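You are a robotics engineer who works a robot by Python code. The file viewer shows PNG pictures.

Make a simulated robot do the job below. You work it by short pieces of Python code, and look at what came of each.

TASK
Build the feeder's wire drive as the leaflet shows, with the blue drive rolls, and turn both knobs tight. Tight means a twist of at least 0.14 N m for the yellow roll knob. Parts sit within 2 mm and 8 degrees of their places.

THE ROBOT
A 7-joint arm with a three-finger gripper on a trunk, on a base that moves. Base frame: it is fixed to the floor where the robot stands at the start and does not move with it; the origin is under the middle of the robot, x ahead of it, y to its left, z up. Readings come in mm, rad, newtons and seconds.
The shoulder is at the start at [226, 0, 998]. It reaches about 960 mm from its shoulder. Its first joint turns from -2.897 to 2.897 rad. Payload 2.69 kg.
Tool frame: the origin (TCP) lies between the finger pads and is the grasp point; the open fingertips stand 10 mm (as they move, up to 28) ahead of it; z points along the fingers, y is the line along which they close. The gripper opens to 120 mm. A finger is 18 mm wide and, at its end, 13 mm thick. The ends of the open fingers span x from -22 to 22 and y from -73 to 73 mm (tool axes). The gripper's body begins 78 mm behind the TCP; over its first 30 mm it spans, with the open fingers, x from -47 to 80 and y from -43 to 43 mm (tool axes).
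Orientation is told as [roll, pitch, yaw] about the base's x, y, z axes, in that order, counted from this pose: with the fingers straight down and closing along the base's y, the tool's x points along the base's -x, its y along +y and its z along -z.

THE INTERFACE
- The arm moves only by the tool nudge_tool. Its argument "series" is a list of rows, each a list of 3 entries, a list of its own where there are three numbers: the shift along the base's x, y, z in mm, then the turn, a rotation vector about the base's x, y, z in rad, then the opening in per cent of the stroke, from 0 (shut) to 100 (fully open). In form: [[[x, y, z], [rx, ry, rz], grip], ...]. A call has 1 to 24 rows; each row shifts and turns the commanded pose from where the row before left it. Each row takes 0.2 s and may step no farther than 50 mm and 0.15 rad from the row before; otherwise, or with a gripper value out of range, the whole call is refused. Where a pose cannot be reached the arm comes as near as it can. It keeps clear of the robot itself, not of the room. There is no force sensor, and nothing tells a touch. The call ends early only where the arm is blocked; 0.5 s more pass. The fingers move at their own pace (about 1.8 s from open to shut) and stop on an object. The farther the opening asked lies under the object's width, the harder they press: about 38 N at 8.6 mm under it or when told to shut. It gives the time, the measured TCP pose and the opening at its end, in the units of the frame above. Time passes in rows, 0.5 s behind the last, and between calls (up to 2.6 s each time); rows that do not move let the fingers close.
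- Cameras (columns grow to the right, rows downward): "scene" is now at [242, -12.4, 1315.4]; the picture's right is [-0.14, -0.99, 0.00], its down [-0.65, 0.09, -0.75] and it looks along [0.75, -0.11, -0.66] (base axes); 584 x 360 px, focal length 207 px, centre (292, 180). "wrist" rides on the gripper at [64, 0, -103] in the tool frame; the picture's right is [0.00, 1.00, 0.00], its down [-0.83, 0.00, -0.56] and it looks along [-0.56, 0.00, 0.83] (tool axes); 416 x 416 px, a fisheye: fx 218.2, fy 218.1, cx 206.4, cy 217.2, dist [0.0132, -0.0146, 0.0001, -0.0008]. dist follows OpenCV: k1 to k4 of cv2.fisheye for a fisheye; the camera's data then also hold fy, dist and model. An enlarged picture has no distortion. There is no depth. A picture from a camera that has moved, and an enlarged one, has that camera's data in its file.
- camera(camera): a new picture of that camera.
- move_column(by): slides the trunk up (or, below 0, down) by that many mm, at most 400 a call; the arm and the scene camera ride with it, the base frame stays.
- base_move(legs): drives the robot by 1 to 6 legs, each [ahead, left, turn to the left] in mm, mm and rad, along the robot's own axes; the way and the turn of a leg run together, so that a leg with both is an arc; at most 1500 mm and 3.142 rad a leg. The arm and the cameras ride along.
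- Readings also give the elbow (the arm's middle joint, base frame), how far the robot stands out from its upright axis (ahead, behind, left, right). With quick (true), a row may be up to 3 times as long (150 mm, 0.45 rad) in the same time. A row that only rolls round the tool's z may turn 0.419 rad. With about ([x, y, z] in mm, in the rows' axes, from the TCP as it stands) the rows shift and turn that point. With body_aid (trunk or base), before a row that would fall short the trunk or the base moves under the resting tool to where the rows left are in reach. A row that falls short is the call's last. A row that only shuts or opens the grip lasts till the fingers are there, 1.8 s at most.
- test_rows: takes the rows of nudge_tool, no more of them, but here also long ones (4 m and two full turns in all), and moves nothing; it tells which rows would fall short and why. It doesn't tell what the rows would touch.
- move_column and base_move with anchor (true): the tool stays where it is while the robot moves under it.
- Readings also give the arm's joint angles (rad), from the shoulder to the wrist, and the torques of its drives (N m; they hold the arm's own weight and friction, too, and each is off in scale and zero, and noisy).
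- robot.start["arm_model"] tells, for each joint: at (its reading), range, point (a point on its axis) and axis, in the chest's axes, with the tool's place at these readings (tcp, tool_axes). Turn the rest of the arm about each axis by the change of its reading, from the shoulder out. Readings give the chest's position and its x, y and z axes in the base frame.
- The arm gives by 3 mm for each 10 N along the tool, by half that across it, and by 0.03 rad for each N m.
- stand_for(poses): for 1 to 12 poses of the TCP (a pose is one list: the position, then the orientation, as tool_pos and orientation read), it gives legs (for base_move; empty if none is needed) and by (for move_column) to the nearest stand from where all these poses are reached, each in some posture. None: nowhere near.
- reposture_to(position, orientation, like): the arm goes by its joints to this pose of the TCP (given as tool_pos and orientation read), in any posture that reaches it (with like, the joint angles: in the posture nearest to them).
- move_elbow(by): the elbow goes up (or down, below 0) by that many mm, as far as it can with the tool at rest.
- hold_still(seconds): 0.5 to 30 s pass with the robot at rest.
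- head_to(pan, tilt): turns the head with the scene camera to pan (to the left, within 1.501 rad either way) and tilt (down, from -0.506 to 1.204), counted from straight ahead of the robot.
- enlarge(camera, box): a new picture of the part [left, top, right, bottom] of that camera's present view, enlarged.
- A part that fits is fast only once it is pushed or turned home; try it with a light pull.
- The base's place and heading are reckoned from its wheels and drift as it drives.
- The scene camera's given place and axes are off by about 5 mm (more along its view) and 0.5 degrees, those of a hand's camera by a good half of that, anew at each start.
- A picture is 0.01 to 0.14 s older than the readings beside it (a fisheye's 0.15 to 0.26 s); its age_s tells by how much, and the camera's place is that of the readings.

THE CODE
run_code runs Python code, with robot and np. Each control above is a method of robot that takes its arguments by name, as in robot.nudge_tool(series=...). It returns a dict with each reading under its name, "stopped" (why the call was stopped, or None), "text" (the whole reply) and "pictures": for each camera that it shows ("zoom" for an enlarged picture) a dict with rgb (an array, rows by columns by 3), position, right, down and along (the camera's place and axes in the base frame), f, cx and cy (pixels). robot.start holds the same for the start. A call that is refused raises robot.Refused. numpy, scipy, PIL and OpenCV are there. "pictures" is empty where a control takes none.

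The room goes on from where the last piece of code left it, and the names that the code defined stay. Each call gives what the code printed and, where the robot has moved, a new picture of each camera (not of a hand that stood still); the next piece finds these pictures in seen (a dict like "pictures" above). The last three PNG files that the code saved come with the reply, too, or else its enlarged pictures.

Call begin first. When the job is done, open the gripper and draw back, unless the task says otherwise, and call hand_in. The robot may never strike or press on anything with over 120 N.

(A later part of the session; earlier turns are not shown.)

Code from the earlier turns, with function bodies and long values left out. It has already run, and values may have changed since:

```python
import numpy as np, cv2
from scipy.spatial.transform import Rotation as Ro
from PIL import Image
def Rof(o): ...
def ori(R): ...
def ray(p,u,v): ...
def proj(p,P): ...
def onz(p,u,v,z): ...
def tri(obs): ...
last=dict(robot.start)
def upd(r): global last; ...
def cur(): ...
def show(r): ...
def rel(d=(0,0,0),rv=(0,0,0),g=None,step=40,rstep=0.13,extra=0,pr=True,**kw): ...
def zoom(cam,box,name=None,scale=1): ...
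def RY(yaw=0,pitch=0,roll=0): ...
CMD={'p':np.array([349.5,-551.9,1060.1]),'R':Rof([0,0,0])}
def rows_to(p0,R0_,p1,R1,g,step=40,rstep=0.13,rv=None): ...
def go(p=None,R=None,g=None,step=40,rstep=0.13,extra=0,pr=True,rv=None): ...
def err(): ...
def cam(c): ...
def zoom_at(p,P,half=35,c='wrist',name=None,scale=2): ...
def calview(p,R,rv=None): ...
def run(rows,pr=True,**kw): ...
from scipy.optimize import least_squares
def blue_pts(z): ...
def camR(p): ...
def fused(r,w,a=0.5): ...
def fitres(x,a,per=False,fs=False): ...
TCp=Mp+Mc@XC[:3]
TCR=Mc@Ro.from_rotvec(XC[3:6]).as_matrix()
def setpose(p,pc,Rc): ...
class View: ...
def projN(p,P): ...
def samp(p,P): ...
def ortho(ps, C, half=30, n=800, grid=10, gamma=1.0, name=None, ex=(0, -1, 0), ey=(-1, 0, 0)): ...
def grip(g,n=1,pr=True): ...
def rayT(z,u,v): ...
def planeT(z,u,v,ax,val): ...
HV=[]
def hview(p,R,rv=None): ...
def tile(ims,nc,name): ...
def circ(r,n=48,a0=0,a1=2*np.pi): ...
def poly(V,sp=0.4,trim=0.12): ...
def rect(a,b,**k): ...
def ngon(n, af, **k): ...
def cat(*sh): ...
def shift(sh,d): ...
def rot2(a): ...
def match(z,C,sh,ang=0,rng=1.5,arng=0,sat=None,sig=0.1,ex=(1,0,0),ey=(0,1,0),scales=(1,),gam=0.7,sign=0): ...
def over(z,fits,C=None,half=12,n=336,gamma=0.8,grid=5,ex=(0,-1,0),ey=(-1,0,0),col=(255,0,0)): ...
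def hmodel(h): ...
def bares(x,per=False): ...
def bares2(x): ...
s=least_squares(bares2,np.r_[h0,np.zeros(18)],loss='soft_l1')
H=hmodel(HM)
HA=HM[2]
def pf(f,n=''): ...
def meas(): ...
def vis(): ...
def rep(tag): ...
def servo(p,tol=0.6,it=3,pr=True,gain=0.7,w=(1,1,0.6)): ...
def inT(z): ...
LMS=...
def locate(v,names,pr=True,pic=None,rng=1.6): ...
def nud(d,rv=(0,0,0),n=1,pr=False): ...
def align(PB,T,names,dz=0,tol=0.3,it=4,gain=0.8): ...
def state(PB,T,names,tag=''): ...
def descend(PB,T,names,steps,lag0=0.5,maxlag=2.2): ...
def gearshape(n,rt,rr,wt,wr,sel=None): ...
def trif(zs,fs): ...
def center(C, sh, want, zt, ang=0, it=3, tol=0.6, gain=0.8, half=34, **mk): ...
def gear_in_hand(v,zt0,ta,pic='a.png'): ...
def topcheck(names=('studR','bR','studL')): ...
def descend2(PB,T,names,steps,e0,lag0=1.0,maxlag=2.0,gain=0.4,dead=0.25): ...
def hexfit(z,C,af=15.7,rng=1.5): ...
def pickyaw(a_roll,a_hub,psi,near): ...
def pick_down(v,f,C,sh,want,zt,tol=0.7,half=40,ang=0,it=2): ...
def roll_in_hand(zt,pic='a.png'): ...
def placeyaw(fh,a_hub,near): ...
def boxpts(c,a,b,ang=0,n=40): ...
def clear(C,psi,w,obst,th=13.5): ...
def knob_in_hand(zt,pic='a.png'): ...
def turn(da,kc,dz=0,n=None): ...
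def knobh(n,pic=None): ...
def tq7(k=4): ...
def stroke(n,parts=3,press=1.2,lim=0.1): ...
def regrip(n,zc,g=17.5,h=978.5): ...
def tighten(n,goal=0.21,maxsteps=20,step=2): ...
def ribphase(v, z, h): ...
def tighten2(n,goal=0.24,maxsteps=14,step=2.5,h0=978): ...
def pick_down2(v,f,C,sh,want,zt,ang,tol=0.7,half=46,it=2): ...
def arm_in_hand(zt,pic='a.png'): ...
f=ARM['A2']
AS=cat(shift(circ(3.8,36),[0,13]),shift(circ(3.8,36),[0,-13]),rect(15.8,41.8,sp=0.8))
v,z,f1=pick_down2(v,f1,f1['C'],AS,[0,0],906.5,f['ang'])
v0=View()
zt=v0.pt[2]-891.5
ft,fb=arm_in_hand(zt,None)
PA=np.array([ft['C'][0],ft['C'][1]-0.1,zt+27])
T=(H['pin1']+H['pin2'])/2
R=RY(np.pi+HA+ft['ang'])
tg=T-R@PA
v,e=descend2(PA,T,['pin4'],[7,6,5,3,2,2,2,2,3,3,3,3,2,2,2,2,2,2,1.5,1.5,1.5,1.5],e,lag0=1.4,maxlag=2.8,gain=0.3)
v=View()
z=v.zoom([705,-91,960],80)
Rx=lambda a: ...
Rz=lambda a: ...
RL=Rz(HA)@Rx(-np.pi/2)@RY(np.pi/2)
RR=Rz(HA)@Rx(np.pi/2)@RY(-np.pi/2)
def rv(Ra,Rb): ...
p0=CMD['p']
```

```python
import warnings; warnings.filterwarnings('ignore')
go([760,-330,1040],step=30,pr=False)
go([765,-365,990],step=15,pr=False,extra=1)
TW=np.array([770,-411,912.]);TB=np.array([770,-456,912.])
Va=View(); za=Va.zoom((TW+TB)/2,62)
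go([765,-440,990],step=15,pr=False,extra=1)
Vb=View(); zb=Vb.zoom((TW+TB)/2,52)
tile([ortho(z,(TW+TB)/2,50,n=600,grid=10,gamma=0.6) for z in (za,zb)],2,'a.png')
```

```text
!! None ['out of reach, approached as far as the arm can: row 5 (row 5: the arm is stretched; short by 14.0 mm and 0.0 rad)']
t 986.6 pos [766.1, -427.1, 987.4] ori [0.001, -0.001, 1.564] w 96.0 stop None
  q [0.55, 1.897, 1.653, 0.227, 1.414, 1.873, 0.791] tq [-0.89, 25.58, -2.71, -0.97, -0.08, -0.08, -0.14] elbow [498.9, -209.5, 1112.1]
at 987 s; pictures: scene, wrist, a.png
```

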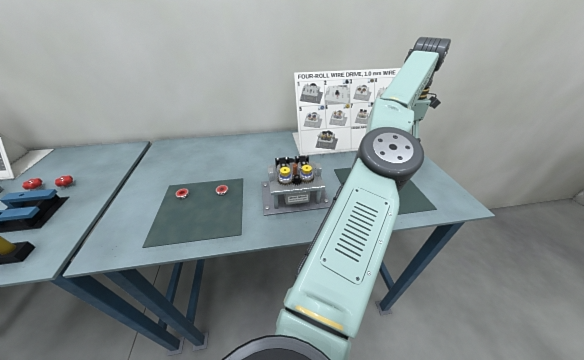

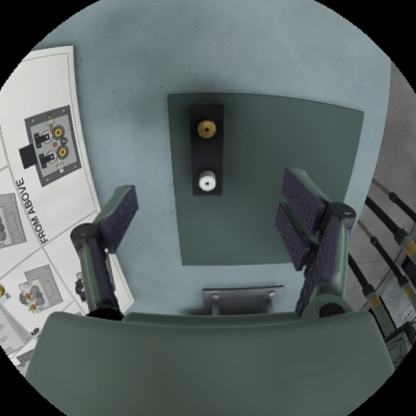

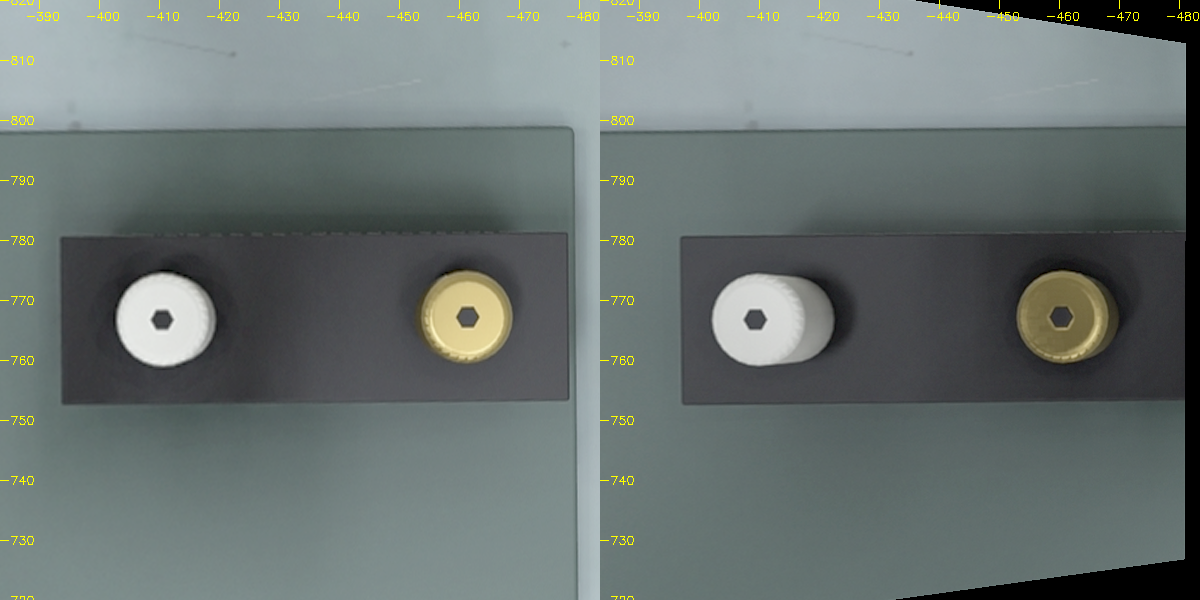

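```python
for n,pa,pb in (('W',[766.8,-410.4],[766.8,-409.2]),('B',[767.2,-461.3],[767.2,-460.3])):
    fs=[match(z,[*p,912],circ(1.72,24),rng=1) for z,p in ((za,pa),(zb,pb))]; c,e_=trif((za,zb),fs); print(n,c,e_)
    if n=='W': TW=c
    else: TB=c
    f=match(za,c-[0,0,1],circ(7.5),rng=0.8,scales=np.arange(0.96,1.06,0.01)); pf(f)
print(tri([(za,*proj(za,[780.5,-393.6,912])),(zb,*proj(zb,[780.5,-396.9,912]))]))
AM=robot.start['arm_model']; Q0=np.array(AM['at']); QR=np.array(AM['range'])
def fk(q,chest=None):
    if chest is None: chest=np.array(last['chest position']); CA=np.array(last['chest axes']).T
    else: CA=np.eye(3)
    Rr=np.eye(3);t=np.zeros(3);pts=[];axs=[]
    for i in range(7):
        p=Rr@np.array(AM['point'][i])+t;a=Rr@np.array(AM['axis'][i]);a/=np.linalg.norm(a);pts.append(chest+CA@p);axs.append(CA@a)
        Q=Ro.from_rotvec(a*(q[i]-Q0[i])).as_matrix();Rr=Q@Rr;t=Q@(t-p)+p
    return chest+CA@(Rr@np.array(AM['tcp'])+t),CA@Rr@np.array(AM['tool_axes']).T,np.array(pts),np.array(axs)
p,R_,pts,axs=fk(last['joint angles']); print(p,last['tool_pos'],ori(R_),pts)
def iks(p,R,chest=None,n=60,seed=0):
    rng=np.random.default_rng(seed);out=[]
    for k in range(n):
        q0=rng.uniform(QR[:,0],QR[:,1])*0.9
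        def res(q):
            a,b,_,_=fk(q,chest); return np.r_[(a-p)/100,Ro.from_matrix(b@R.T).as_rotvec()*2,0.003*(q-q0)]
        s=least_squares(res,np.clip(q0,QR[:,0]+.01,QR[:,1]-.01),bounds=(QR[:,0],QR[:,1]),max_nfev=60)
        if np.linalg.norm(s.fun[:6])<0.005:
            q=s.x;pts=fk(q,chest)[2];out.append((round(float(np.minimum(q-QR[:,0],QR[:,1]-q).min()),2),np.round(q,2),np.round(pts[3])))
    return sorted(out,key=lambda o:-o[2][2])
for o in iks(np.array([699,-200,955.]),RR,n=40)[:16]: print(o)
```

```text
W [ 766.699 -411.015  915.49 ] [0.02, 0.02]
 C [ 766.699 -410.955  914.49 ] ang 0.0000 (0.0 deg) s 1.010 score 4.31
B [ 767.122 -461.023  915.259] [0.01, 0.01]
 C [ 767.162 -461.003  914.259] ang 0.0000 (0.0 deg) s 1.000 score 3.44
(array([ 781.304, -391.16 ,  901.295]), [0.0, 0.0])
[ 764.684 -427.159  989.971] [765.9, -427.4, 987.8] [-0.001 -0.     1.564] [[ 225.7     -0.3   1100.1  ]
 [ 225.7     -0.3   1000.1  ]
 [ 312.858  -53.761 1034.898]
 [ 498.602 -208.87  1113.45 ]
 [ 599.792 -261.269 1152.854]
 [ 764.44  -427.251 1225.371]
 [ 764.493 -427.214 1155.371]]
(0.12, array([ 1.21,  1.82, -2.14,  1.13, -2.74, -1.81,  1.19]), array([ 379., -320., 1071.]))
(0.0, array([ 1.25,  1.74, -1.99,  1.13, -2.86, -1.78,  1.27]), array([ 368., -330., 1047.]))
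(0.17, array([ 1.24,  1.22, -1.12,  1.13,  2.68, -1.83,  1.81]), array([ 366., -315.,  891.]))
(0.15, array([ 1.21,  1.17, -1.02,  1.13, -0.54,  1.86, -1.28]), array([ 372., -307.,  877.]))
(0.0, array([-1.94, -1.15,  2.17,  1.13, -0.57,  1.87, -1.26]), array([ 375., -304.,  872.]))
(0.0, array([-1.94, -1.15,  2.17,  1.13,  2.57, -1.87,  1.88]), array([ 375., -304.,  872.]))
(0.0, array([-1.94, -1.15,  2.17,  1.13, -0.57,  1.87, -1.26]), array([ 375., -304.,  872.]))
(0.03, array([-1.96, -1.13,  2.23,  1.13,  2.53, -1.89,  1.91]), array([ 379., -298.,  864.]))
(0.11, array([ 1.17,  1.12, -0.9 ,  1.13, -0.62,  1.9 , -1.23]), array([ 380., -297.,  862.]))
(0.09, array([ 1.15,  1.09, -0.83,  1.13,  2.47, -1.92,  1.94]), array([ 385., -291.,  855.]))
(0.07, array([-2.02, -1.07,  2.37,  1.13,  2.43, -1.94,  1.97]), array([ 390., -285.,  849.]))
(0.07, array([ 1.12,  1.07, -0.76,  1.13, -0.71,  1.94, -1.17]), array([ 390., -285.,  849.]))
(0.01, array([ 1.05,  1.02, -0.6 ,  1.13, -0.81,  1.99, -1.11]), array([ 403., -269.,  836.]))
(0.01, array([ 1.04,  1.01, -0.58,  1.13, -0.83,  2.  , -1.1 ]), array([ 406., -266.,  834.]))
(0.0, array([ 1.03,  1.01, -0.56,  1.13, -0.84,  2.01, -1.09]), array([ 407., -265.,  833.]))
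(0.0, array([ 1.03,  1.01, -0.56,  1.13, -0.84,  2.01, -1.09]), array([ 407., -265.,  833.]))
at 987 s; pictures: none, as the robot has not moved
```

```python
R=RY(np.pi/2)
go([TW[0]-3,TW[1]+3,970],R,g=24,step=10,pr=False); grip(24)
go([TW[0],TW[1],955],step=6,pr=False,extra=1)
TS=cat(circ(1.72,24),circ(1.72,24))
v,z,f=center(TW,TS,[0,0.5],955,it=1,tol=1.2,half=30)
assert f['score']>2.5 and np.linalg.norm(f['C']-TW)<2.4
v,z,f=pick_down(v,f,TW,TS,[0,0.5],932,half=30)
```

```text
width 28.8 pos [762.4, -408.2, 970.6] [-0.003, 0.002, 1.571]
  in tool [-0.28 -0.99 40.59] z 956.08 score 5.7 world [ 766.72 -410.47  915.49] [-0.003  0.001  1.572]
  in tool [-0.57 -0.9  40.43] z 955.92 score 5.6 world [ 765.98 -410.53  915.49] [-0.002  0.002  1.572]
  in tool [-0.21  1.34 17.85] z 933.35 score 5.5 world [ 766.02 -409.79  915.49] [-0.003  0.002  1.571]
  in tool [ 0.5   0.5  16.49] z 931.98 score 5.7 world [ 766.66 -410.49  915.49] [-0.003  0.001  1.572]
at 994 s; pictures: scene, wrist, 2459_zoom.png, 2463_zoom.png, 2467_zoom.png
```

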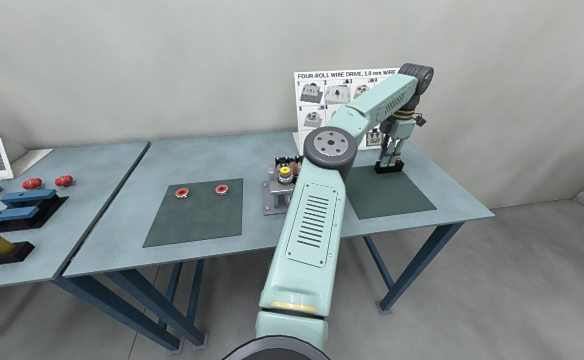

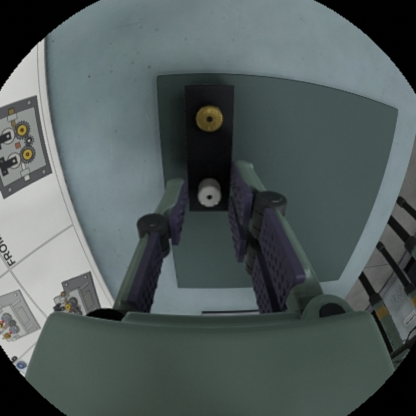

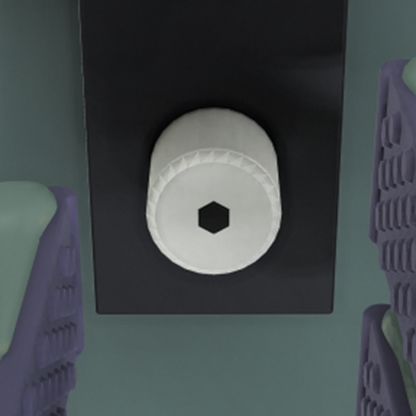

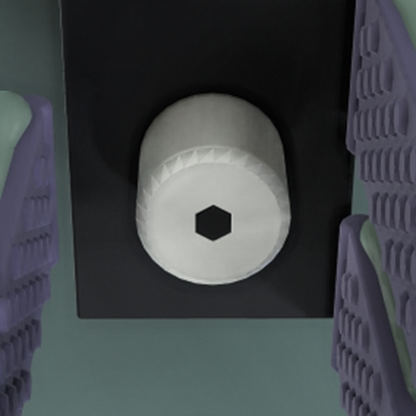

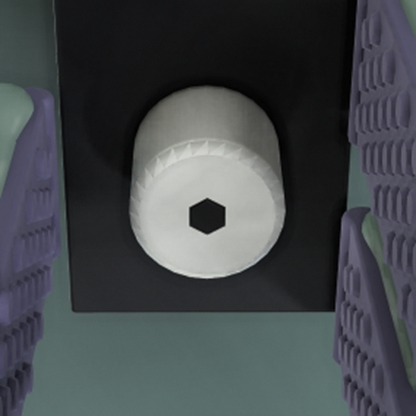

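```python
grip(15.5); grip(3)
v0=View(); print(v0.pt,ori(v0.Rt),v0.r['joint torques'])
for d in (4,6,10,10,12):
    r=nud([0,0,d],n=2); print(r['tool_pos'],r['joint torques'],r['width'])
v=View(); zw=v.zoom(v.T([0,0,38]),34,'a.png'); z=inT(zw)
ft=match(z,[0,0.5,v0.pt[2]-915.4],TS,rng=2); pf(ft)
```

```text
width 18.9 pos [766.8, -409.5, 931.6] [-0.003, 0.002, 1.571]
width 13.7 pos [766.8, -409.5, 931.6] [-0.003, 0.002, 1.571]
[ 767.12  -409.972  931.978] [-0.003  0.001  1.572] [-0.88, 23.81, -6.71, -1.21, -0.14, -0.01, -0.06]
[767.2, -410.2, 936.1] [-0.24, 23.84, -6.43, -1.67, -0.14, 0.05, -0.06] 13.7
[766.7, -410.3, 942.7] [-0.51, 24.31, -6.23, -1.62, -0.13, 0.02, -0.08] 13.7
[766.4, -409.8, 950.6] [-0.36, 24.55, -5.88, -1.77, 0.0, 0.0, -0.02] 13.7
[766.1, -409.0, 962.1] [-0.36, 23.88, -5.37, -1.52, -0.04, 0.01, -0.05] 13.7
[767.0, -410.0, 973.0] [-0.39, 24.59, -5.28, -1.88, -0.04, 0.07, -0.07] 13.7
 C [ 0.5    0.58  16.578] ang 0.0000 (0.0 deg) s 1.000 score 4.86
at 1000 s; pictures: scene, wrist, a.png
```

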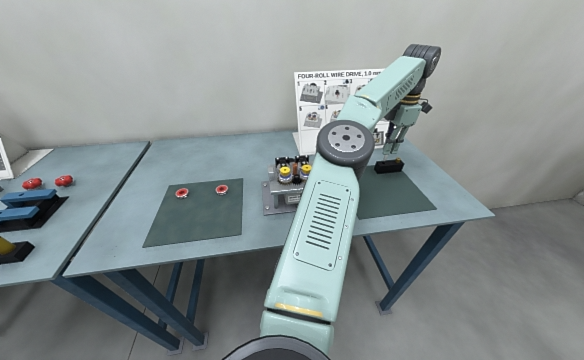

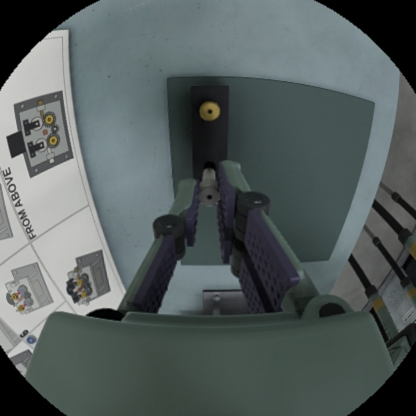

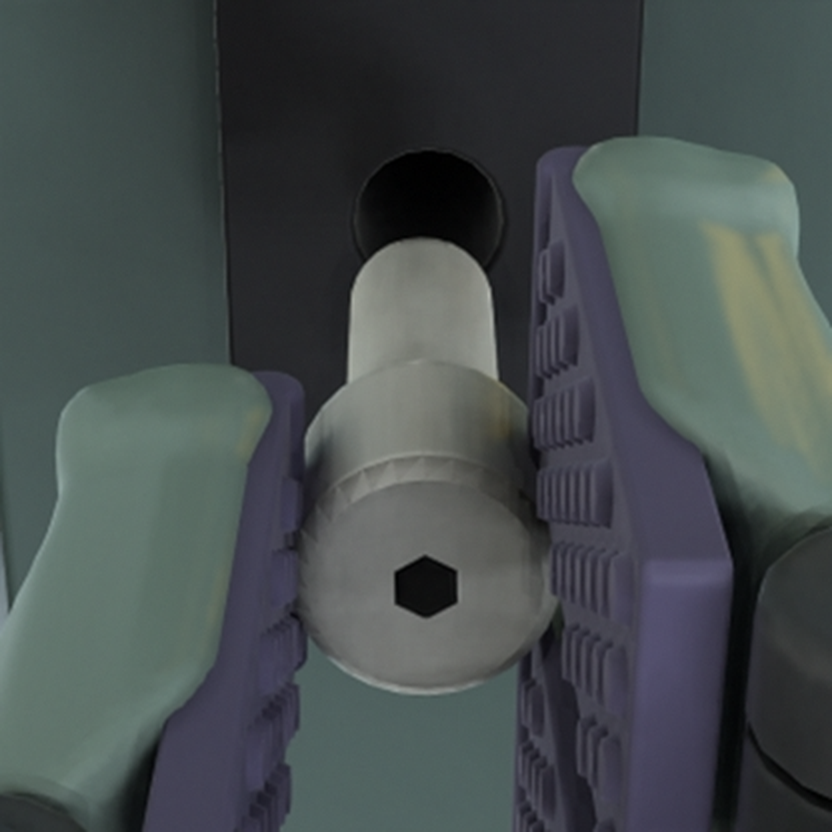

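```python
nud([0,0,6]); 
CMD['p']=cur()[0]
go([730,-370,1010],step=20,pr=False)
go([700,-250,1075],step=25,pr=False)
go([690,110,1075],step=30,pr=False)
go([690,110,1060],RL,rstep=0.1,extra=2)
p,R_,pts,axs=fk(last['joint angles']); print(np.round(pts))
v=View(); zw=v.zoom(v.T([0,0,38]),34,'a.png')
sc=cam('scene'); zs=zoom_at(sc,v.T([0,0,30]),22,'scene',name='b.png')
print(v.pt,np.round(Ro.from_matrix(v.Rt@RL.T).as_rotvec(),4))
```

```text
t 1010.5 pos [689.7, 109.4, 1061.2] ori [1.422, 1.569, 3.001] w 13.7 stop None
  q [-1.23, 1.225, 0.956, 1.478, 0.476, 1.557, 1.033] tq [-0.87, 18.29, -8.94, 3.37, -1.64, -0.96, -0.1] elbow [371.7, 313.6, 894.6]
[[ 225.   -1. 1095.]
 [ 225.   -1.  995.]
 [ 259.   95.  958.]
 [ 368.  315.  892.]
 [ 476.  346.  937.]
 [ 686.  345. 1061.]
 [ 687.  275. 1061.]]
[ 690.241  109.336 1061.595] [ 0.001  0.004 -0.002]
at 1011 s; pictures: scene, wrist, a.png, b.png
```

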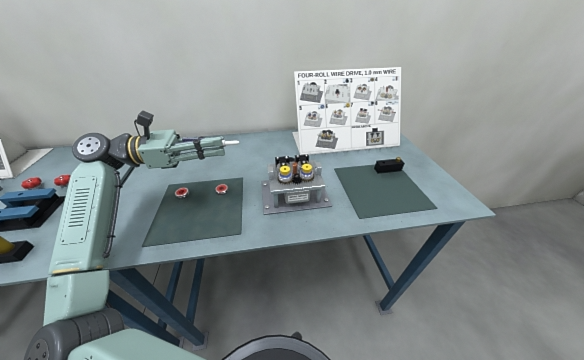

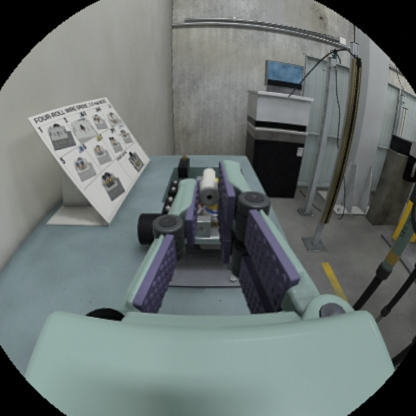

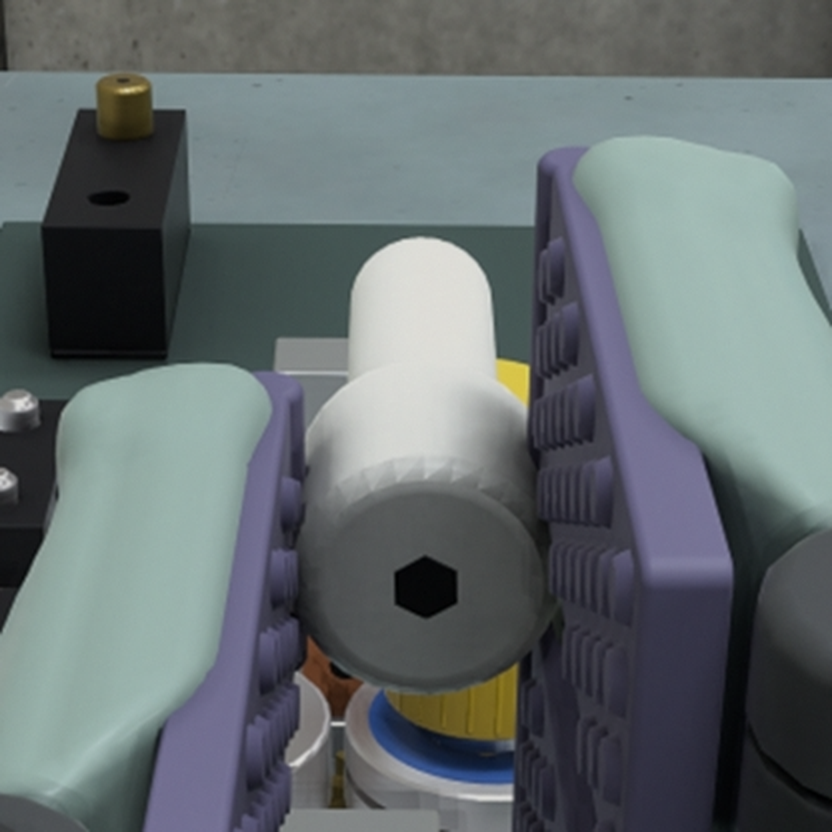

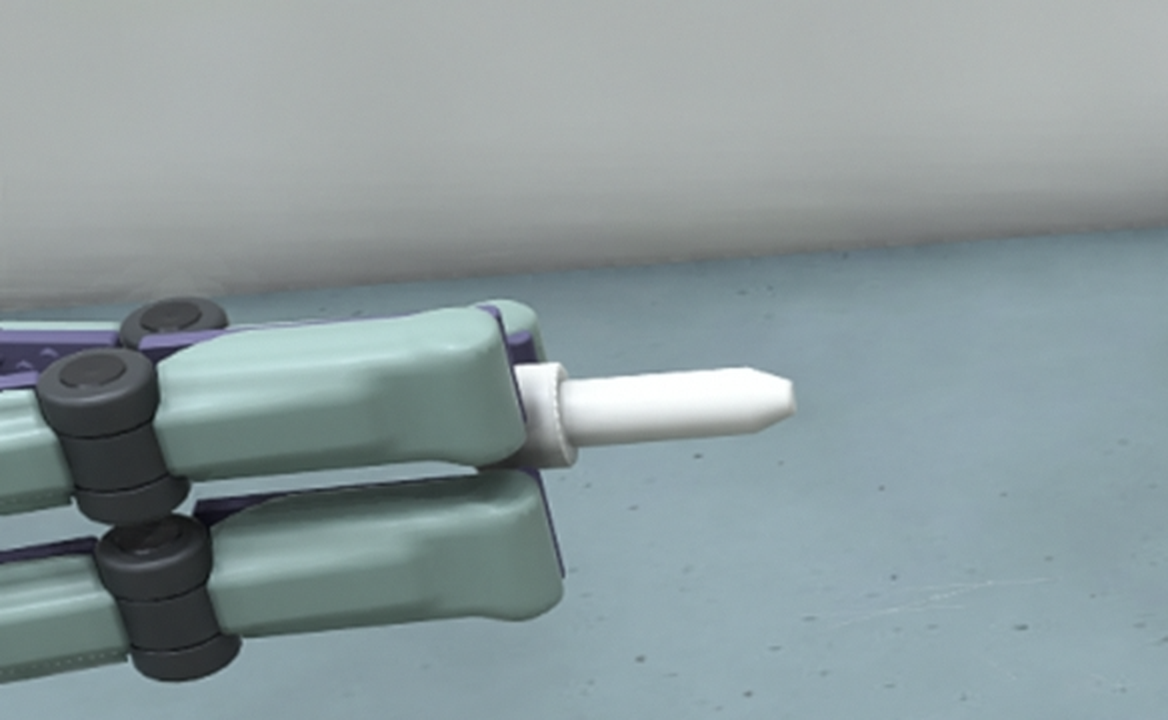

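```python
for o in iks(np.array([697,15,955.]),RL,n=50,seed=1)[:10]: print(o)
def linepts(zs,uv,P0,d):
    r=ray(zs,*uv); A=np.array([d,-r]).T; t=np.linalg.lstsq(A,zs['position']-P0,rcond=None)[0]; return t[0],np.linalg.norm(P0+t[0]*d-zs['position']-t[1]*r)
for n,uv in (('headend',(566,414)),('taper',(752,401)),('tip',(793,398))):
    print(n,linepts(zs,np.array(uv)/2,v.T([0,0.6,0]),v.Rt[:,2]))
r=upd(robot.move_elbow(by=250)); show(r); print(r['text'])
```

```text
(0.11, array([-1.15,  2.05,  2.19,  1.68,  2.5 , -1.38, -0.96]), array([ 387.,  287., 1143.]))
(0.21, array([-1.21,  1.96,  2.06,  1.68,  2.62, -1.32, -1.06]), array([ 375.,  306., 1115.]))
(0.08, array([-1.27,  1.83,  1.92,  1.68,  2.78, -1.26, -1.19]), array([ 361.,  325., 1075.]))
(0.44, array([-1.3 ,  1.73,  1.82,  1.68, -0.23,  1.23,  1.85]), array([ 354.,  334., 1043.]))
(0.46, array([-1.31,  1.71,  1.8 ,  1.68, -0.2 ,  1.23,  1.82]), array([ 352.,  336., 1036.]))
(0.14, array([-1.31,  1.21,  1.34,  1.68, -2.72, -1.28, -1.83]), array([348., 319., 877.]))
(0.0, array([ 1.85, -1.15, -1.87,  1.68,  0.49,  1.31,  1.25]), array([351., 310., 858.]))
(0.0, array([ 1.85, -1.15, -1.87,  1.68, -2.65, -1.31, -1.89]), array([351., 310., 858.]))
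(0.0, array([ 1.85, -1.15, -1.87,  1.68, -2.65, -1.31, -1.89]), array([351., 310., 858.]))
(0.0, array([ 1.85, -1.15, -1.87,  1.68, -2.65, -1.31, -1.89]), array([351., 310., 858.]))
headend (np.float64(26.473414989014124), np.float64(7.090154317755553))
taper (np.float64(52.86718436905431), np.float64(7.288739540209851))
tip (np.float64(58.732141106902716), np.float64(7.313686023862688))
t 1013.0 pos [690.1, 109.2, 1061.0] ori [1.632, 1.569, -3.071] w 13.7 stop None
  q [-1.333, 2.019, 1.922, 1.48, -0.499, 1.564, 1.84] tq [-0.27, 17.09, -9.73, -3.97, -1.7, 0.48, -0.15] elbow [332.5, 311.9, 1142.0]
time: 1013.0
tool_pos: [690.1, 109.2, 1061.0]
orientation: [1.632, 1.569, -3.071]
width: 13.7
joint angles: [-1.333, 2.019, 1.922, 1.48, -0.499, 1.564, 1.84]
joint torques: [-0.27, 17.09, -9.73, -3.97, -1.7, 0.48, -0.15]
elbow: [332.5, 311.9, 1142.0]
trunk travel left (down, up): [-575.0, 38.0]
robot x, y, heading: [-1.4, 1.1, 0.001]
stands out: [733.0, 306.0, 406.0, 306.0]
chest position: [126.2, 0.9, 996.4]
chest axes: [[1.0, 0.0001, -0.0001], [-0.0001, 1.0, -0.0001], [0.0001, 0.0001, 1.0]]
head pan, tilt: [-0.143, 0.717]
at 1013 s; pictures: scene, wrist
```

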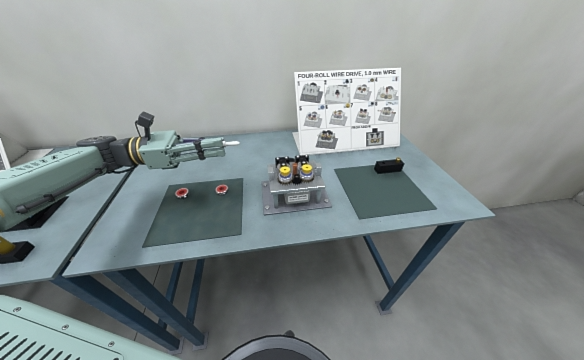

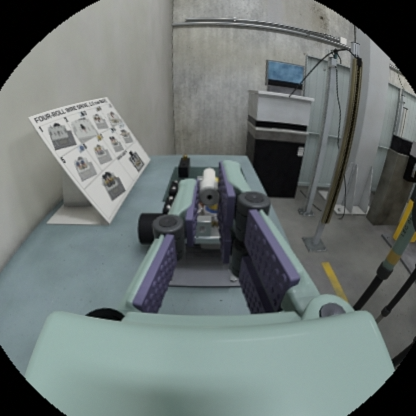

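```python
ux=np.array([np.cos(HA),np.sin(HA),0]); uy=np.array([-np.sin(HA),np.cos(HA),0]); uz=np.array([0,0,1.])
ims=[]
for i,vv in enumerate(HV):
    d=s.x[15+6*i:21+6*i] if len(s.x)>20 else np.zeros(6)
    pt=vv.pt+d[:3]; Rt=Ro.from_rotvec(d[3:]).as_matrix()@vv.Rt
    for n,sg in (('bL',1),('bR',-1)):
        if i==1 and n=='bR': continue
        z=setpose(vv.zs[vv.k[n]],pt+Rt@TCp,Rt@TCR); C=H[n]-sg*7*uy-[0,0,13]
        f=match(z,C,circ(5.2),ex=ux,ey=uz,rng=2,scales=np.arange(0.94,1.1,0.02)); print(i,n,f['C']-(H[n]-sg*7*uy),f['C'][2],f['s']*5.2,f['score'])
        ims.append(over(z,f,half=15,n=240,ex=ux,ey=-uz))
tile(ims,5,'a.png')
for zz in (1030,1000):
    r=go([697,80,zz],step=10,pr=False); print(r['elbow'],r['joint angles'])
```

```text
0 bL [  0.02   0.   -12.5 ] 955.3919221178439 5.096 1.8975599340986744
0 bR [ -0.3    -0.003 -12.04 ] 955.851922117844 5.2 2.059489871471069
1 bL [  0.12    0.001 -12.7  ] 955.1919221178439 5.304 2.374946920238588
2 bL [  0.1     0.001 -12.76 ] 955.1319221178439 5.5120000000000005 1.7369123687460768
2 bR [  0.08    0.001 -12.28 ] 955.611922117844 5.2 1.6469141589792156
[342.5, 326.5, 1106.8] [-1.328, 1.894, 1.836, 1.541, -0.374, 1.438, 1.81]
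[344.5, 329.1, 1086.7] [-1.326, 1.841, 1.857, 1.55, -0.33, 1.424, 1.84]
at 1015 s; pictures: scene, wrist, a.png
```

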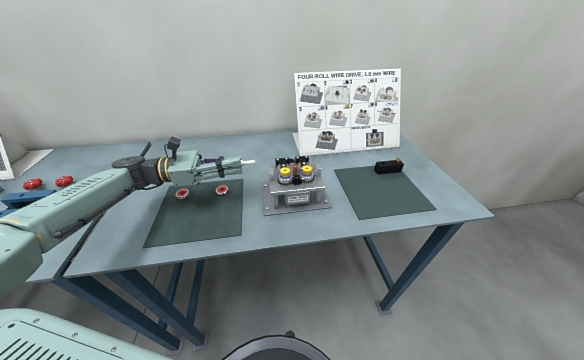

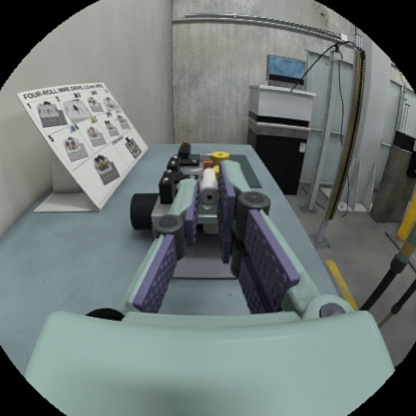

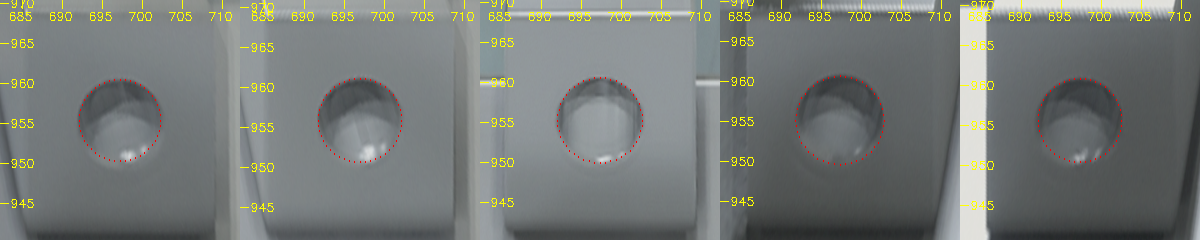

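```python
HL=H['bL']+7*uy; HL[2]=955.3; HR=H['bR']-7*uy; HR[2]=955.3
PT_=np.array([0.4,0.55,62.9])
tg=HL+20*uy-RL@PT_; print(tg)
r=go([tg[0],tg[1],975],step=8,pr=False); print(r['elbow'],r['joint angles'],r['joint torques'])
r=go(tg,step=5,pr=False,extra=1); print(r['elbow'],r['joint angles'],r['joint torques'])
v=View(); zw=v.zoom(HL+[0,0,-3],30,'a.png')
print(v.T(PT_)-HL,CMD['p']-v.pt,np.round(Ro.from_matrix(v.Rt@RL.T).as_rotvec(),4))
sc=cam('scene'); zs=zoom_at(sc,[697,120,940],55,'scene',name='b.png')
```

```text
[697.13   67.147 954.9  ]
[350.0, 330.6, 1075.0] [-1.314, 1.817, 1.885, 1.58, -0.316, 1.382, 1.88] [-1.14, 17.92, -10.45, -1.66, -1.66, 0.44, -0.06]
[348.7, 330.7, 1064.6] [-1.306, 1.798, 1.915, 1.573, -0.305, 1.384, 1.908] [-0.45, 17.33, -10.29, -1.65, -1.69, 0.45, -0.08]
[-0.118 19.231  0.081] [-0.225  0.768 -0.084] [ 0.     0.003 -0.002]
at 1018 s; pictures: scene, wrist, a.png, b.png
```

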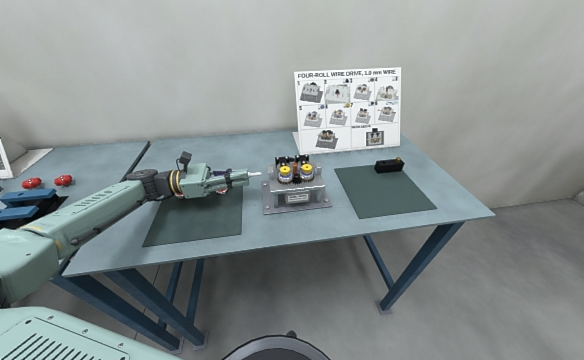

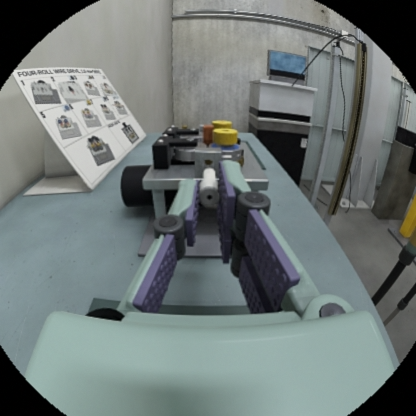

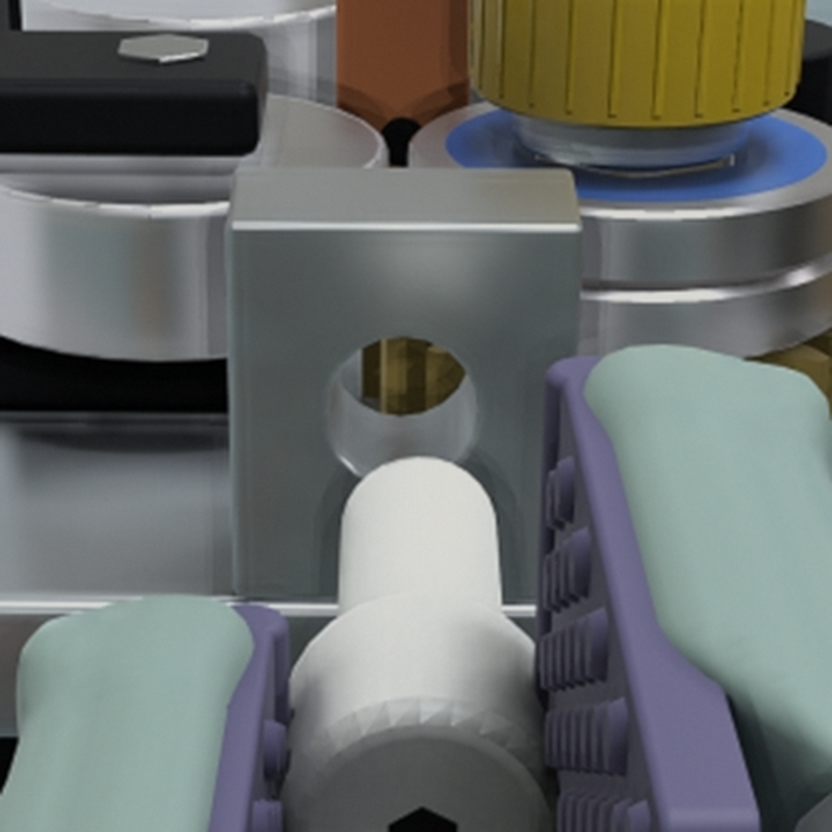

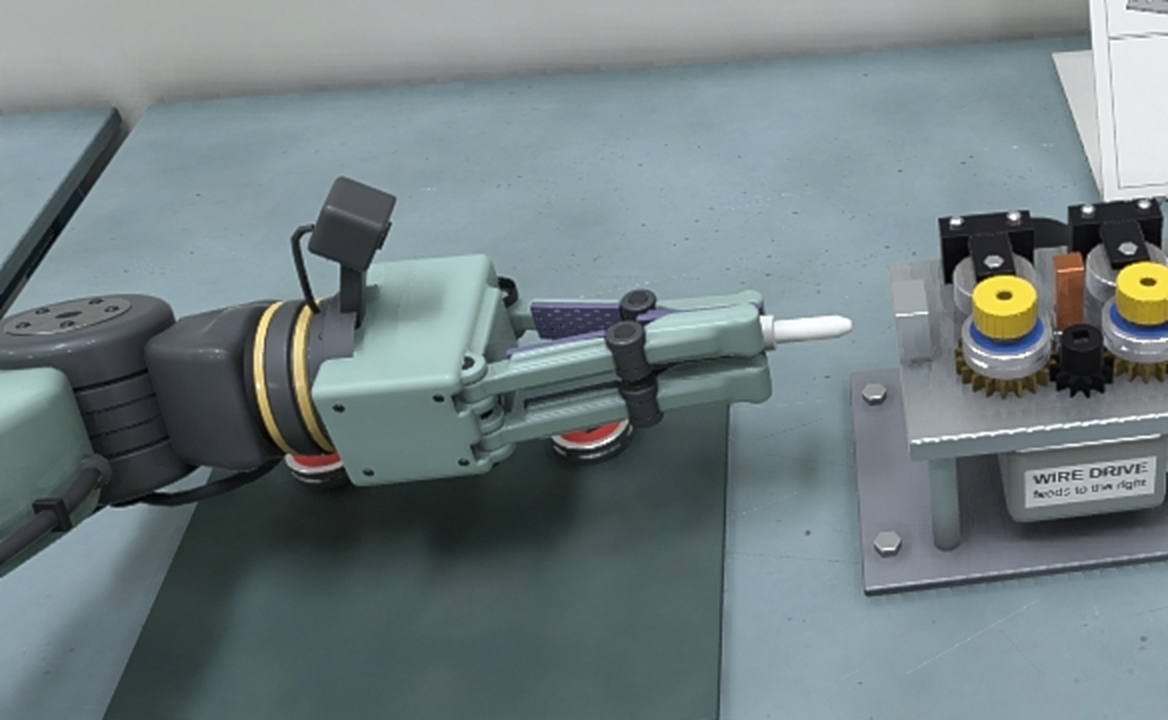

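```python
def holefix(v,Hc,z=None,pic=None,full=True):
    if z is None: z=v.zoom(Hc+[0,0,-3],30)
    sh=circ(5.2,40,-0.5,np.pi+0.5) if full else circ(5.2,30,0.1,np.pi-0.1)
    edges=(np.array([[sg*11.85,t] for sg in (-1,1) for t in np.linspace(2,11,14)]),np.tile([1.,0],(28,1)))
    f=match(z,Hc,cat(sh,edges),ex=ux,ey=uz,rng=2.5)
    if pic: Image.fromarray(over(z,f,half=16,n=480,ex=ux,ey=-uz)).save(pic)
    return f,z
def shank(z,zc=57):
    zt=inT(z); f=match(zt,[0.4,0.55,zc],circ(4.85,40,-1.7,1.7),rng=1.5,scales=(0.97,0.985,1,1.015,1.03)); return f
f,z=holefix(v,HL,zw,'a.png'); pf(f,'hole'); print(f['C']-HL,v.inv(f['C']))
fs=shank(zw); pf(fs,'shank')
fh=match(inT(zw),[0.4,0.55,30],circ(7.5,30,-1.1,1.1),rng=1.5); pf(fh,'head')
```

```text
hole C [698.469 -15.743 953.86 ] ang 0.0000 (0.0 deg) s 1.000 score 1.97
[ 1.     0.011 -1.44 ] [-1.116 -0.407 82.129]
shank C [ 0.28  0.71 57.  ] ang 0.0000 (0.0 deg) s 1.000 score 5.21
head C [ 0.56  0.63 30.  ] ang 0.0000 (0.0 deg) s 1.000 score 2.75
at 1018 s; pictures: a.png
```

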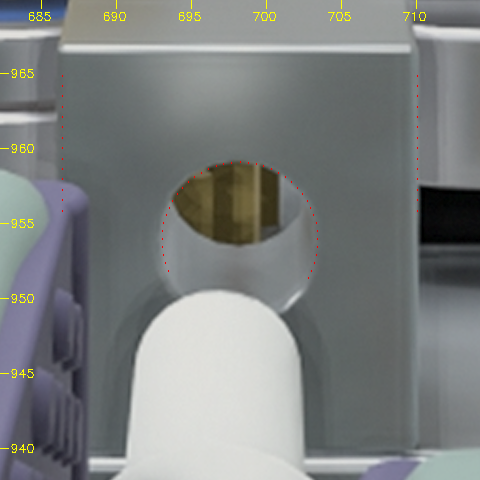

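```python
AXT=np.array([0.25,0.72])
def tstate(Hc,full=True,pic=None):
    v=View(); f,z=holefix(v,Hc,pic=pic,full=full); q=v.inv(f['C'])
    print('hole-axis (up,side)',np.round(q[:2]-AXT,2),'dist %.1f'%q[2],'sc %.1f'%f['score'],'lag',np.round(CMD['p']-v.pt,1),'tq',v.r['joint torques'])
    return v,q,z
nud([1.1,-8,-1.1],n=3); v,q,z=tstate(HL)
d=v.Rt@np.r_[0.6*(q[:2]-AXT),0]; nud(d-9*uy,n=3); v,q,z=tstate(HL,full=False,pic='a.png')
```

```text
hole-axis (up,side) [-0.42  0.08] dist 73.8 sc 2.2 lag [ 1.   1.1 -0.4] tq [-0.56, 17.24, -10.49, -1.79, -1.72, 0.52, -0.12]
hole-axis (up,side) [-0.21  0.05] dist 64.5 sc 2.6 lag [ 0.5  1.4 -0.8] tq [-0.77, 17.38, -10.52, -1.8, -1.68, 0.56, -0.09]
at 1021 s; pictures: scene, wrist, a.png
```

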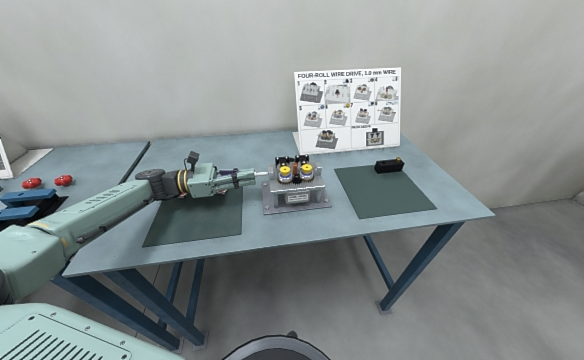

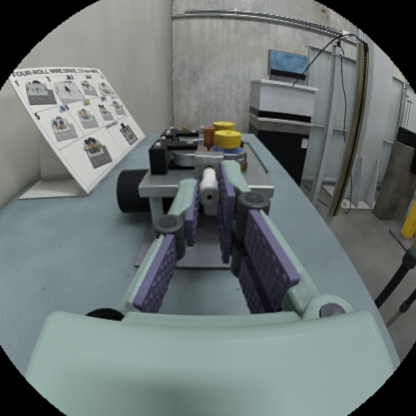

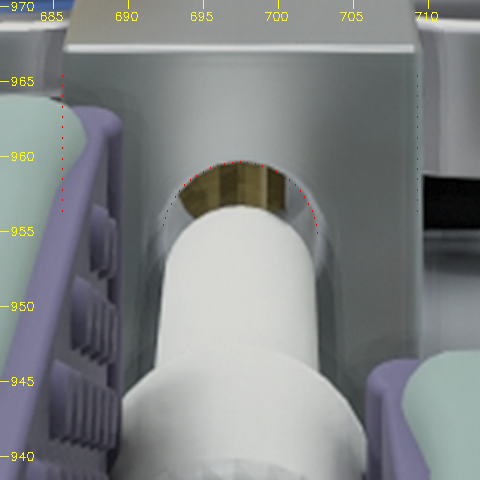

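```python
def force(r,tau0,Ptool):
    p,R_,pts,axs=fk(r['joint angles']); P=p+R_@np.array(Ptool,float)
    J=np.array([np.cross(axs[i],P-pts[i]) for i in range(7)])/1000
    w=1/np.array([.3,.3,.25,.25,.04,.04,.04])
    return np.linalg.lstsq(J*w[:,None],(np.array(r['joint torques'])-tau0)*w,rcond=None)[0]  # force the arm exerts
def base_tau(k=4): return np.mean([upd(robot.hold_still(seconds=0.5))['joint torques'] for _ in range(k)],0)
tau0=base_tau()
def push(Hc,dirn,steps,lag0,fmax=14,ease=True):
    for d in steps:
        nud(d*dirn,n=2 if d>2 else 1); v=View(); dist=v.inv(Hc)[2]; F=force(v.r,tau0,[0,0,min(dist+5,60)]); lag=(CMD['p']-v.pt)@dirn
        print('dist %.1f'%dist,'lag %.1f'%(lag-lag0),'F(x,y,z)',np.round(F,1),'w',v.r['width'])
        if (lag-lag0)>fmax*0.3: print('  blocked'); break
        Fl=F-(F@dirn)*dirn
        if ease and np.linalg.norm(Fl)>2.5: nud(-0.1*Fl)
    return v
v=push(HL,-uy,[3,3,2,2,2,3,3,3,3,3,2,2,1.5,1.5,1.5,1.5],lag0=-1.2,fmax=10)
zw=v.zoom(HL+[0,0,3],34,'a.png')
sc=cam('scene'); zs=zoom_at(sc,HL,18,'scene',name='b.png')
```

```text
dist 61.9 lag 0.2 F(x,y,z) [ 0.  -0.1  0. ] w 13.7
dist 60.1 lag 1.4 F(x,y,z) [-0.   0.5  0.2] w 13.7
dist 58.6 lag 1.9 F(x,y,z) [-0.1  0.3  0. ] w 13.7
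dist 56.8 lag 2.1 F(x,y,z) [-0.1 -0.1  0.1] w 13.7
dist 53.4 lag 0.7 F(x,y,z) [ 1.2 -0.2  0.1] w 13.7
dist 50.1 lag 0.4 F(x,y,z) [ 0.  -0.2 -0.1] w 13.7
dist 47.8 lag 1.1 F(x,y,z) [-0.1 -0.4  0. ] w 13.7
dist 44.0 lag 0.3 F(x,y,z) [-0.1 -0.1 -0.1] w 13.7
dist 41.3 lag 0.6 F(x,y,z) [-0.4 -0.2 -0.2] w 13.7
dist 36.3 lag -1.3 F(x,y,z) [-0.1  0.  -0.1] w 13.7
dist 35.4 lag -0.3 F(x,y,z) [-0.1  0.1 -0.1] w 13.7
dist 34.4 lag 0.8 F(x,y,z) [-0.4 -0.6 -0.2] w 13.7
dist 33.9 lag 1.7 F(x,y,z) [-0.5 -0.2 -0. ] w 13.7
dist 31.5 lag 0.8 F(x,y,z) [-0.9 -1.1  1.5] w 13.7
dist 31.5 lag 2.3 F(x,y,z) [-0.6 -4.2  0.5] w 13.7
dist 31.5 lag 3.8 F(x,y,z) [ 1.6 -6.3  0.6] w 13.7
  blocked
at 1040 s; pictures: scene, wrist, a.png, b.png
```

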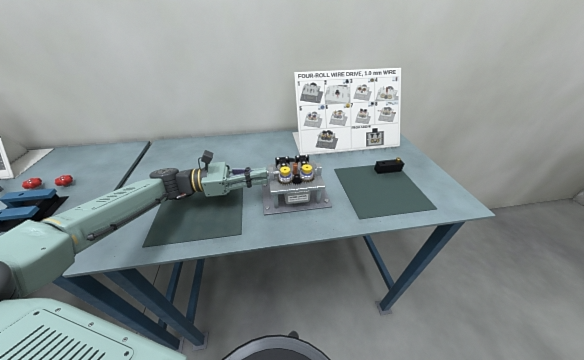

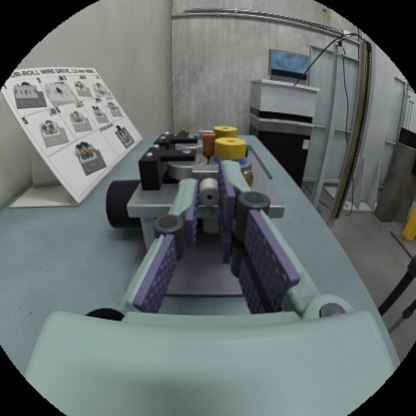

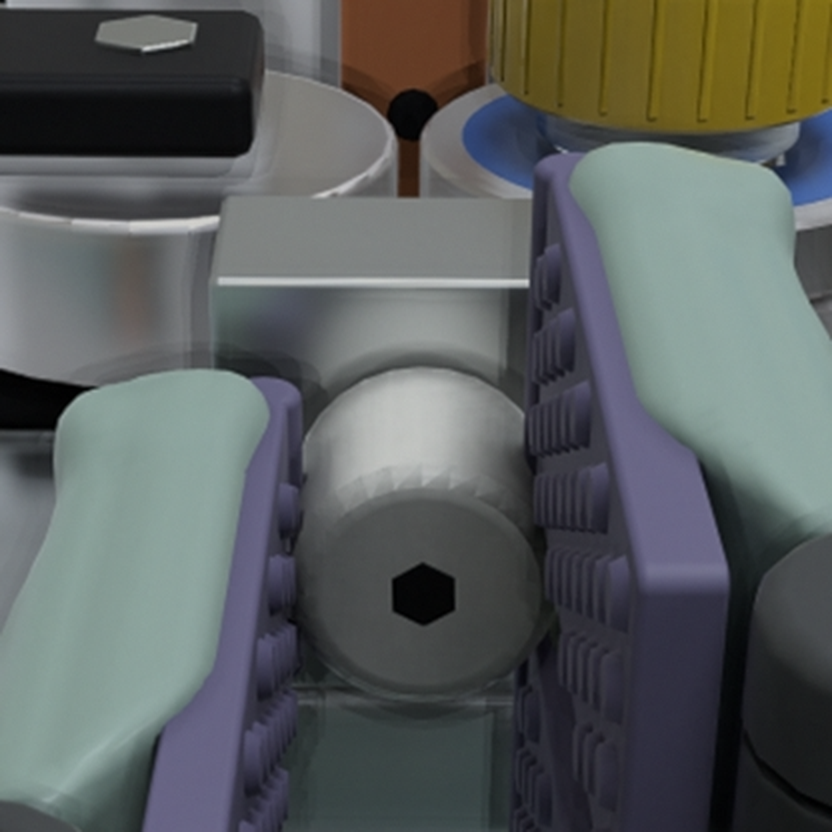

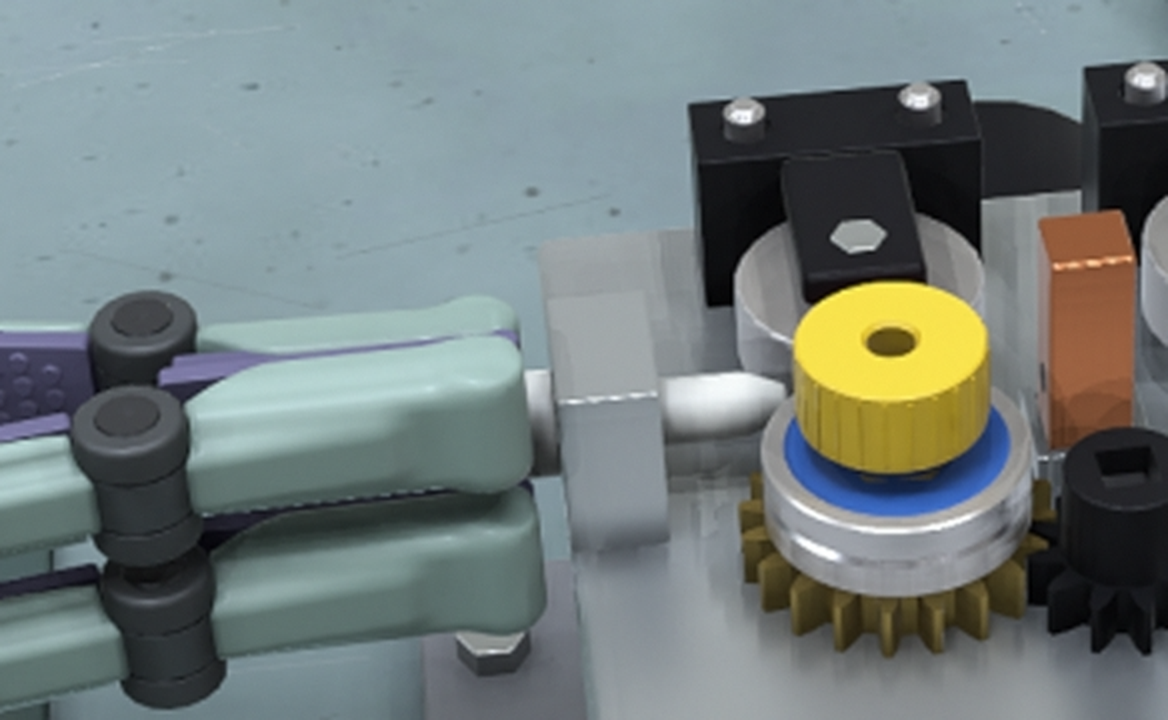

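```python
v=push(HL,-uy,[2,2],lag0=-1.2,fmax=40,ease=False)
ft=match(inT(v.zoom(v.T([0,0,20]),30)),[0,0.5,16.58],TS,rng=2); pf(ft,'head in hand')
v=push(HL,-uy,[-3,-3,-2,-1.5,-1.5],lag0=-1.2,fmax=40,ease=False)
```

```text
dist 31.1 lag 5.4 F(x,y,z) [  1.8 -10.4   0.3] w 13.7
dist 31.1 lag 7.4 F(x,y,z) [  1.8 -14.7   0.1] w 13.7
head in hand C [ 0.42  0.6  16.58] ang 0.0000 (0.0 deg) s 1.000 score 4.42
dist 31.1 lag 4.4 F(x,y,z) [ 2.1 -8.8  0.5] w 13.7
dist 31.1 lag 1.4 F(x,y,z) [ 0.  -4.8  0.6] w 13.7
dist 31.1 lag -0.6 F(x,y,z) [ 0.1 -0.5  0.3] w 13.7
dist 33.3 lag 0.1 F(x,y,z) [ 0.1 -0.7  0. ] w 13.7
dist 35.5 lag 0.9 F(x,y,z) [ 0.1 -0.7 -0.1] w 13.7
at 1047 s; pictures: scene, wrist, 2577_zoom.png
```

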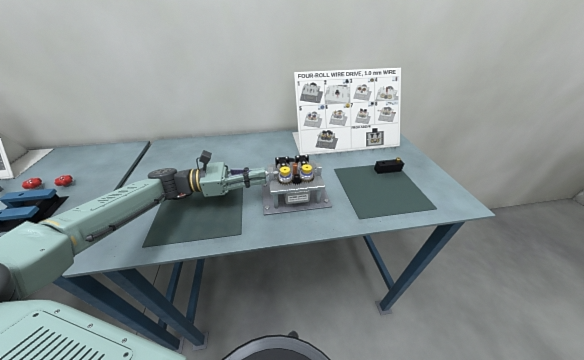

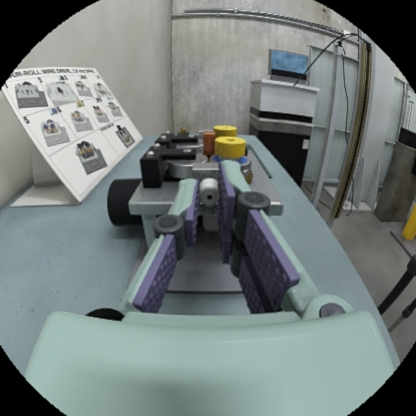

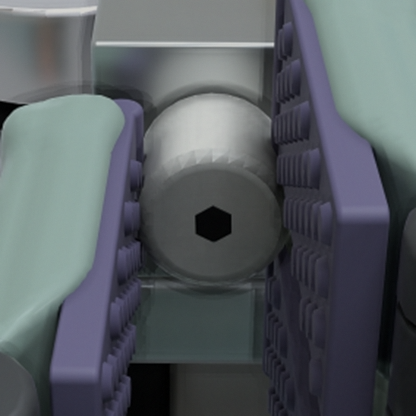

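```python
v=push(HL,-uy,[2,2,2,2,2],lag0=-1.2,fmax=16,ease=False)
v=push(HL,-uy,[-2],lag0=-1.2,fmax=40,ease=False)
lagv=(CMD['p']-v.pt)@(-uy)+1.2
nud(uy*max(0,lagv-1.0)); grip(22)
v=View(); print(v.inv(HL))
nud(25*uy,n=6)
v=View(); zw=v.zoom(HL+[0,5,3],34,'a.png')
sc=cam('scene'); zs=zoom_at(sc,HL,14,'scene',name='b.png')
```

```text
dist 33.2 lag 0.5 F(x,y,z) [-0.1 -0.3 -0.1] w 13.7
dist 32.0 lag 1.3 F(x,y,z) [-0.8 -1.2  0.1] w 13.7
dist 32.0 lag 3.3 F(x,y,z) [-0.8 -3.6 -0.3] w 13.7
dist 32.0 lag 5.3 F(x,y,z) [ 1.5 -8.  -0.2] w 13.7
  blocked
dist 32.0 lag 3.3 F(x,y,z) [-0.2 -4.8 -0.3] w 13.7
width 26.4 pos [697.9, 16.8, 953.4] [1.492, 1.567, 3.075]
[ 1.424  0.614 32.236]
at 1056 s; pictures: scene, wrist, a.png, b.png
```

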